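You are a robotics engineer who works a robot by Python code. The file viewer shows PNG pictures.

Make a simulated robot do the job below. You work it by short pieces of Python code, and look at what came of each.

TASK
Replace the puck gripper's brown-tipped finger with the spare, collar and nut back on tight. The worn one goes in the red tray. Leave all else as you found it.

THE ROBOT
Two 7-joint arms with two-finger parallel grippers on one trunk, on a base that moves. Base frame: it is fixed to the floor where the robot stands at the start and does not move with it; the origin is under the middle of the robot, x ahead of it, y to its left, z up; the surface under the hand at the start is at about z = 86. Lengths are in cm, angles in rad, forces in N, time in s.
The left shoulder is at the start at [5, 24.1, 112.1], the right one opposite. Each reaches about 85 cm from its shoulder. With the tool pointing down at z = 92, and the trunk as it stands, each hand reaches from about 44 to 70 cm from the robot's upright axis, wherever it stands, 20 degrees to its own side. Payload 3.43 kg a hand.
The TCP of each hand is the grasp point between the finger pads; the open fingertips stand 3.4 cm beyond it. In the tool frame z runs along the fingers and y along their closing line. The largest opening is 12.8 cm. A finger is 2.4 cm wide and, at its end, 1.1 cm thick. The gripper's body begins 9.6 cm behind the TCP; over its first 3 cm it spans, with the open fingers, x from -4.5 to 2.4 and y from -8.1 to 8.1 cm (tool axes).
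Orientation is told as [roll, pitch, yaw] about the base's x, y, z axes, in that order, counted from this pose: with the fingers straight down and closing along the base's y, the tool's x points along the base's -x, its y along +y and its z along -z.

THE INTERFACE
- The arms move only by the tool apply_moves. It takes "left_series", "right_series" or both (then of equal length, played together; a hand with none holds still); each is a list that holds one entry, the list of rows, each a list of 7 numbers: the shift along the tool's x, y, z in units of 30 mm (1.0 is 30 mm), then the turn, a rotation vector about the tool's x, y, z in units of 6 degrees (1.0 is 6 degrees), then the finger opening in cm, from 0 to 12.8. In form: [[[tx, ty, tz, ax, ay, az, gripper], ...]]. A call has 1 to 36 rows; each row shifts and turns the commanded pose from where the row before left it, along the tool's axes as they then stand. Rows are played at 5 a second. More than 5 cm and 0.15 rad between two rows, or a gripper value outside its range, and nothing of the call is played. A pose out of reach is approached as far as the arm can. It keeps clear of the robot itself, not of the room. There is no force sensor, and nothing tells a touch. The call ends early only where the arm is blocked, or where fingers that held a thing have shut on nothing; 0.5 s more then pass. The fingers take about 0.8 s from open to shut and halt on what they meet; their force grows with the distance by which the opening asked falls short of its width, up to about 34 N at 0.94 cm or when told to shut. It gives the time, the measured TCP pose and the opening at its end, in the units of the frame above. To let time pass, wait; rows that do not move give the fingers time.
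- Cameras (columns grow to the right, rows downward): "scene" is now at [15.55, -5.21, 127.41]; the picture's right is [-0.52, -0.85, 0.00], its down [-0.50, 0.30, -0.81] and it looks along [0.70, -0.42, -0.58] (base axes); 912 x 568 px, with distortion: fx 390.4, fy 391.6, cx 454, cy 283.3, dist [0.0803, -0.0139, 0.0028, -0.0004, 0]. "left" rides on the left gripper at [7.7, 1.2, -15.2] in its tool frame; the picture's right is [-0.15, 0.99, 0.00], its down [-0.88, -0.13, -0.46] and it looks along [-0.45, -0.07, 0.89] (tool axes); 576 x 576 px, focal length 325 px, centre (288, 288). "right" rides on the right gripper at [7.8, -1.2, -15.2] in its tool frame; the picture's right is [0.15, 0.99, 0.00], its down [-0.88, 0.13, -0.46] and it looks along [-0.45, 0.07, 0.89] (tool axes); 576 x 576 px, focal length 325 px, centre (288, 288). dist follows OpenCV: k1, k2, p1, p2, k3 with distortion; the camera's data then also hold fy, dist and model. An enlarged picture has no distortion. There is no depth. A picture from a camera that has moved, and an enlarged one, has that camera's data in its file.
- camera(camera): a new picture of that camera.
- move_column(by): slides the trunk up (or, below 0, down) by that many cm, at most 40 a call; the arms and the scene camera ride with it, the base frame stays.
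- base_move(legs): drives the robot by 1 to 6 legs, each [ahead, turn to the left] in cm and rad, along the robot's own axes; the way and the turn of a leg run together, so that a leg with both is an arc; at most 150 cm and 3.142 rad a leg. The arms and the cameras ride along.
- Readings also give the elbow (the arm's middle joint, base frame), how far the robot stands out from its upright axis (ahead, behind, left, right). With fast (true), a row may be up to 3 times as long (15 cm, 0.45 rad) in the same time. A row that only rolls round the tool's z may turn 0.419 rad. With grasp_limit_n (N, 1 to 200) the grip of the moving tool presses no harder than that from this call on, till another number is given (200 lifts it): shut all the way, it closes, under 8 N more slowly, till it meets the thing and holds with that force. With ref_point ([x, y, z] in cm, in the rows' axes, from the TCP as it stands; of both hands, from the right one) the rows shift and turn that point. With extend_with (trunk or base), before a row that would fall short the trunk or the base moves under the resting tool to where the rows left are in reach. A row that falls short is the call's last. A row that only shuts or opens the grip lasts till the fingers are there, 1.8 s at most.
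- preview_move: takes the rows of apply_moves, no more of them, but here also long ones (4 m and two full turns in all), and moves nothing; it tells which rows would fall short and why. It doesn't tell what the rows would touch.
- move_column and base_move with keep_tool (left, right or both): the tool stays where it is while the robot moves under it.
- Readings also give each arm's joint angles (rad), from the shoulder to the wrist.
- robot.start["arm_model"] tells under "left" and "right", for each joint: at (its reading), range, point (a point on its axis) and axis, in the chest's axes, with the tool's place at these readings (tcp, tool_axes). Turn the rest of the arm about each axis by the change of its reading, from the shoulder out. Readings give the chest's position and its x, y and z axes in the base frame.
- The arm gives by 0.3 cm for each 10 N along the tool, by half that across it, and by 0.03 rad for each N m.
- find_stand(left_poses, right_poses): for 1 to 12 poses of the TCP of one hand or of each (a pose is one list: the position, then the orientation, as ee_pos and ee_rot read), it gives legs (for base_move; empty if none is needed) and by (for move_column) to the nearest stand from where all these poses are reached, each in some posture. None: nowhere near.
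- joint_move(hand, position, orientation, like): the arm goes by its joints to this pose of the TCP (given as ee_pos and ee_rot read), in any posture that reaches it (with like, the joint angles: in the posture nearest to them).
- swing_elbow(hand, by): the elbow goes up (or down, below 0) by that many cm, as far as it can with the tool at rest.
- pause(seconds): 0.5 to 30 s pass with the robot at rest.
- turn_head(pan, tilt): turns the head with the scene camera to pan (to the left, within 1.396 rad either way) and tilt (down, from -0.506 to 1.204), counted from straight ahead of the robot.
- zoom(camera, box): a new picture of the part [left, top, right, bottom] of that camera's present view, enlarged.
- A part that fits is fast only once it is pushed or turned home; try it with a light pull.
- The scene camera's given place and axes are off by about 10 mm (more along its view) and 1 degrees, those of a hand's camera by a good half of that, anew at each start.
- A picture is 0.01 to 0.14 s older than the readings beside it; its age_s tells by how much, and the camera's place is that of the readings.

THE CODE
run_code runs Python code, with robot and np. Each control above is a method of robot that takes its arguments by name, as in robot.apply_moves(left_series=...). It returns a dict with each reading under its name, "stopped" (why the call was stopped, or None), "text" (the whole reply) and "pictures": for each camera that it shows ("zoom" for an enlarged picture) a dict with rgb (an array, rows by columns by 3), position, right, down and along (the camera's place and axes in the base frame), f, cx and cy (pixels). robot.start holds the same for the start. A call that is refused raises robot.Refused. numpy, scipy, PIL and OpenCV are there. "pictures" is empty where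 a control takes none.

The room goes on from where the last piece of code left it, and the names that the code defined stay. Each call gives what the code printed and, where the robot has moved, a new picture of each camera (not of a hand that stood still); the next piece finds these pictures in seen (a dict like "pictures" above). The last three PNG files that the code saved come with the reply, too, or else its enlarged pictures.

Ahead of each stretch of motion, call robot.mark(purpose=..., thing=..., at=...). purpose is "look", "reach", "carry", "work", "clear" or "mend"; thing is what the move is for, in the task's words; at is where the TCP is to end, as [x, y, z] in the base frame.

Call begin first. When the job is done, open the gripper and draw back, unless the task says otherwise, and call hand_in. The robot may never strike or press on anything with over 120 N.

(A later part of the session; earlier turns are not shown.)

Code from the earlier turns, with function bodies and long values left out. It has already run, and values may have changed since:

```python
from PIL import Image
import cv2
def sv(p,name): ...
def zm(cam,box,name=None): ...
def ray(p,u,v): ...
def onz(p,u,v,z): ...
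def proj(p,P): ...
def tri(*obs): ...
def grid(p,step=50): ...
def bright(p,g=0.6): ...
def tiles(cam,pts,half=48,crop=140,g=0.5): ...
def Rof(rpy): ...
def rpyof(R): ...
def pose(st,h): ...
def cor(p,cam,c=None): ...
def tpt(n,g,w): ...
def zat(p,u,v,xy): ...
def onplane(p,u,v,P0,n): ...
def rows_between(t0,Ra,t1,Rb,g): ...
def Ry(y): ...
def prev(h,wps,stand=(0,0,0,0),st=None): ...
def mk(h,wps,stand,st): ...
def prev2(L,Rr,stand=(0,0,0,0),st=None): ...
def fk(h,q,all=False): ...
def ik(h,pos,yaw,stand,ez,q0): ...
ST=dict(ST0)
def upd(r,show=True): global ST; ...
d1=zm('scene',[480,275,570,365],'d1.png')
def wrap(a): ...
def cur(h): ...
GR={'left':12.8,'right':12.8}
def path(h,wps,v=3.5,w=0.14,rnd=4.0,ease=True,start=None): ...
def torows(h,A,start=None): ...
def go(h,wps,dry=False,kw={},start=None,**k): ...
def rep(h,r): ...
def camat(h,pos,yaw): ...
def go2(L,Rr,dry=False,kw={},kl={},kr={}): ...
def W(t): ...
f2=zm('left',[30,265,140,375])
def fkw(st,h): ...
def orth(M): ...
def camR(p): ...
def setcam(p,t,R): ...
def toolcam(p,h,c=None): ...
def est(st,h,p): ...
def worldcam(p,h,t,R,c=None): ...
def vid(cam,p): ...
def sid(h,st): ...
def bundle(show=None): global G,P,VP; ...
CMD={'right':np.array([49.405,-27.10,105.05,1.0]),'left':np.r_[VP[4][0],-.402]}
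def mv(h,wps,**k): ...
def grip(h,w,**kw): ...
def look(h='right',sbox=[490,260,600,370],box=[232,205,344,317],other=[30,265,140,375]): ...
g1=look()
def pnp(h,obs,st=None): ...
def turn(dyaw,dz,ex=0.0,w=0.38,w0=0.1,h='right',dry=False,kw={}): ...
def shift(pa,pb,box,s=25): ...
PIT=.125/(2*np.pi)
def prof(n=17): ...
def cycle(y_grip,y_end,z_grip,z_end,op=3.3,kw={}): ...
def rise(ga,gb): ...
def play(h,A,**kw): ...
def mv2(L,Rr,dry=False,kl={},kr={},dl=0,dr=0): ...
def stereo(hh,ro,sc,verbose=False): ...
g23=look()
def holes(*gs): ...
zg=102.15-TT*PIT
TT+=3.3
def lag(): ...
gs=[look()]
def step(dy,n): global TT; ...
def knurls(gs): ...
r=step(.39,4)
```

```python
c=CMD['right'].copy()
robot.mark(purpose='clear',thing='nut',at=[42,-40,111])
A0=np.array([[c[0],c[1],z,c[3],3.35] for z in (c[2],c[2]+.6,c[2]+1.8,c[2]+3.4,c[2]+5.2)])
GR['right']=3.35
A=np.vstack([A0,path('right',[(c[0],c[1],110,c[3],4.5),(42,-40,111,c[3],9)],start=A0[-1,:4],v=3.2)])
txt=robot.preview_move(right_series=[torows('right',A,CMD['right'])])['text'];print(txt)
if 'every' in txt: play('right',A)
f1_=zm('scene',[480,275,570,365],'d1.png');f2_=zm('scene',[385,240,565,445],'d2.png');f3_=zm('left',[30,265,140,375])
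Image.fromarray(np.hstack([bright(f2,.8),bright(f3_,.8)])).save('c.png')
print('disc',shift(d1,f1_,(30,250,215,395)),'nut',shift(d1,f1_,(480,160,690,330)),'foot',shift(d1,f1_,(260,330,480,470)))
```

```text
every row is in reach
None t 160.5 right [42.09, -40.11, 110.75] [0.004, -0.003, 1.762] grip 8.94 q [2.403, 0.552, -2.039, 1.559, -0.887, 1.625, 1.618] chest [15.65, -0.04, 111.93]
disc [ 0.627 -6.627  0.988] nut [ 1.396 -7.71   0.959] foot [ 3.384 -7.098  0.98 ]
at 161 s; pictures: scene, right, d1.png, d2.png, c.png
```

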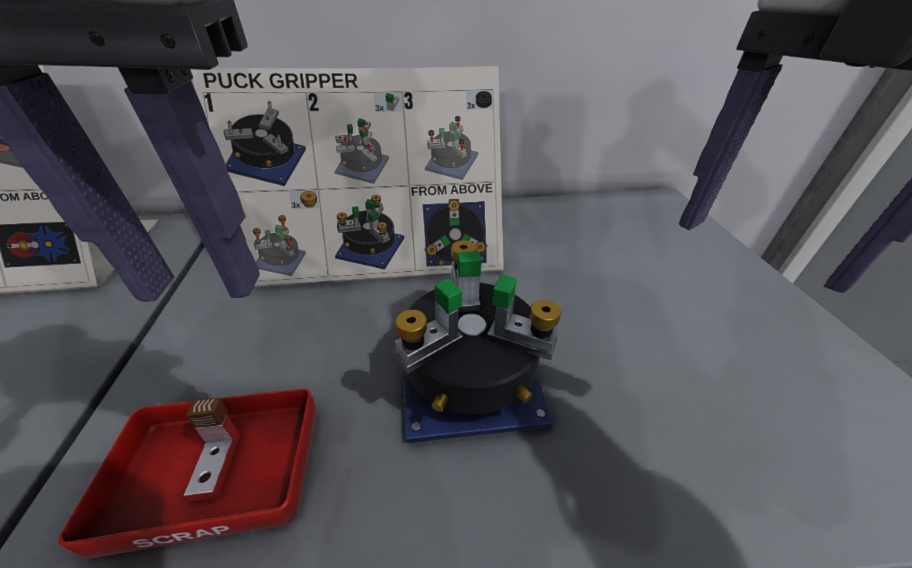

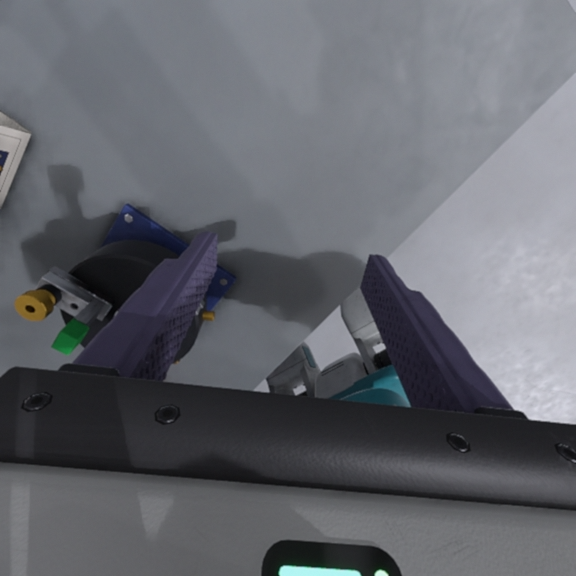

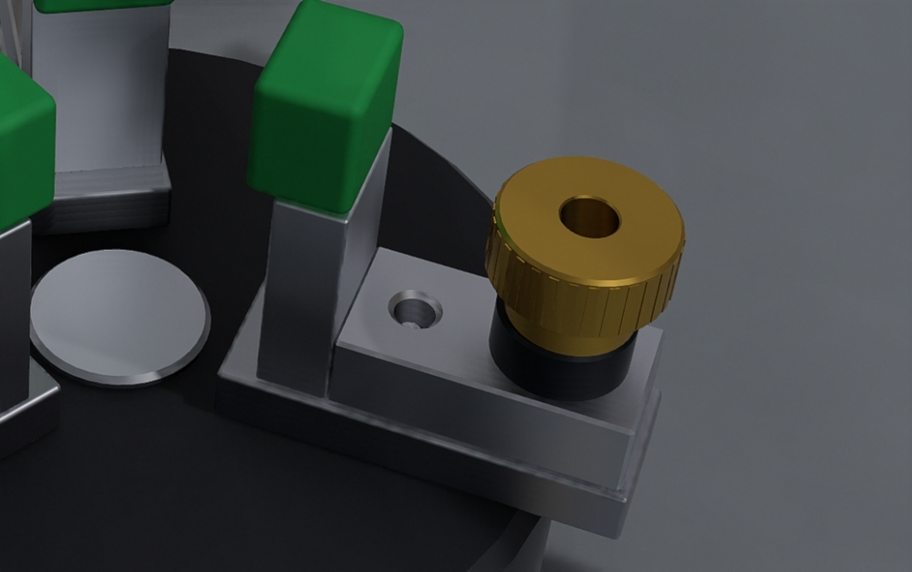

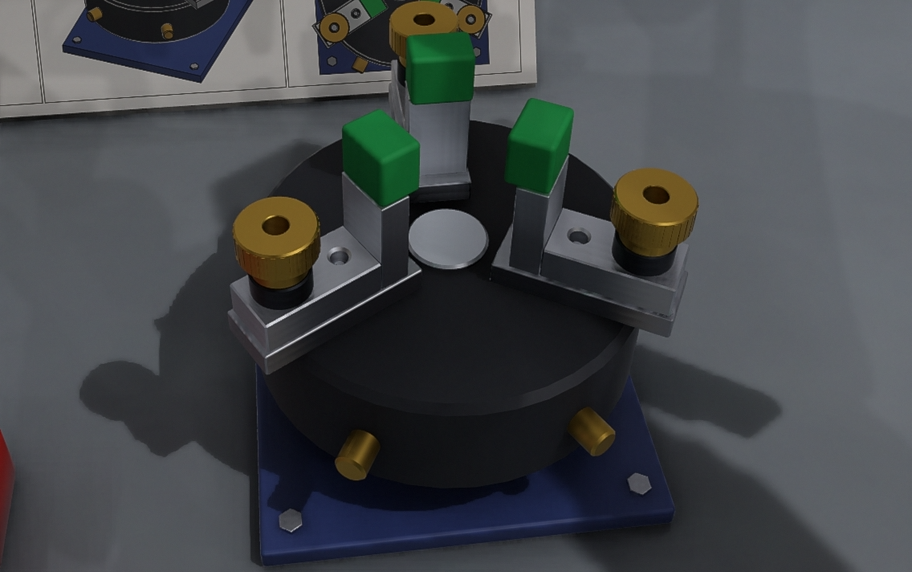

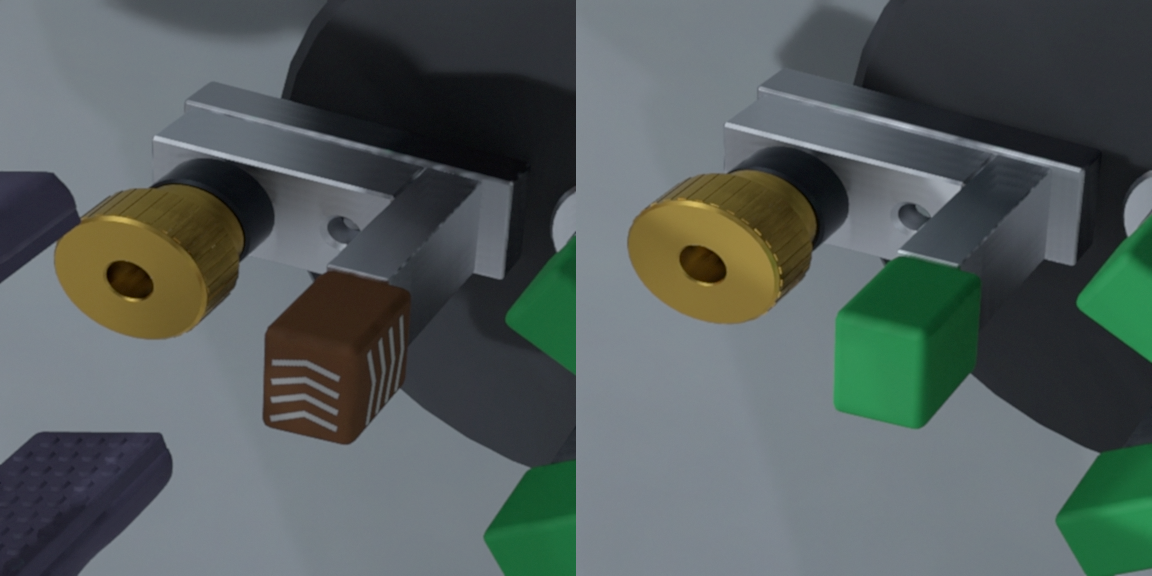

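Request:
hand_in()

```text
Handed in.
```

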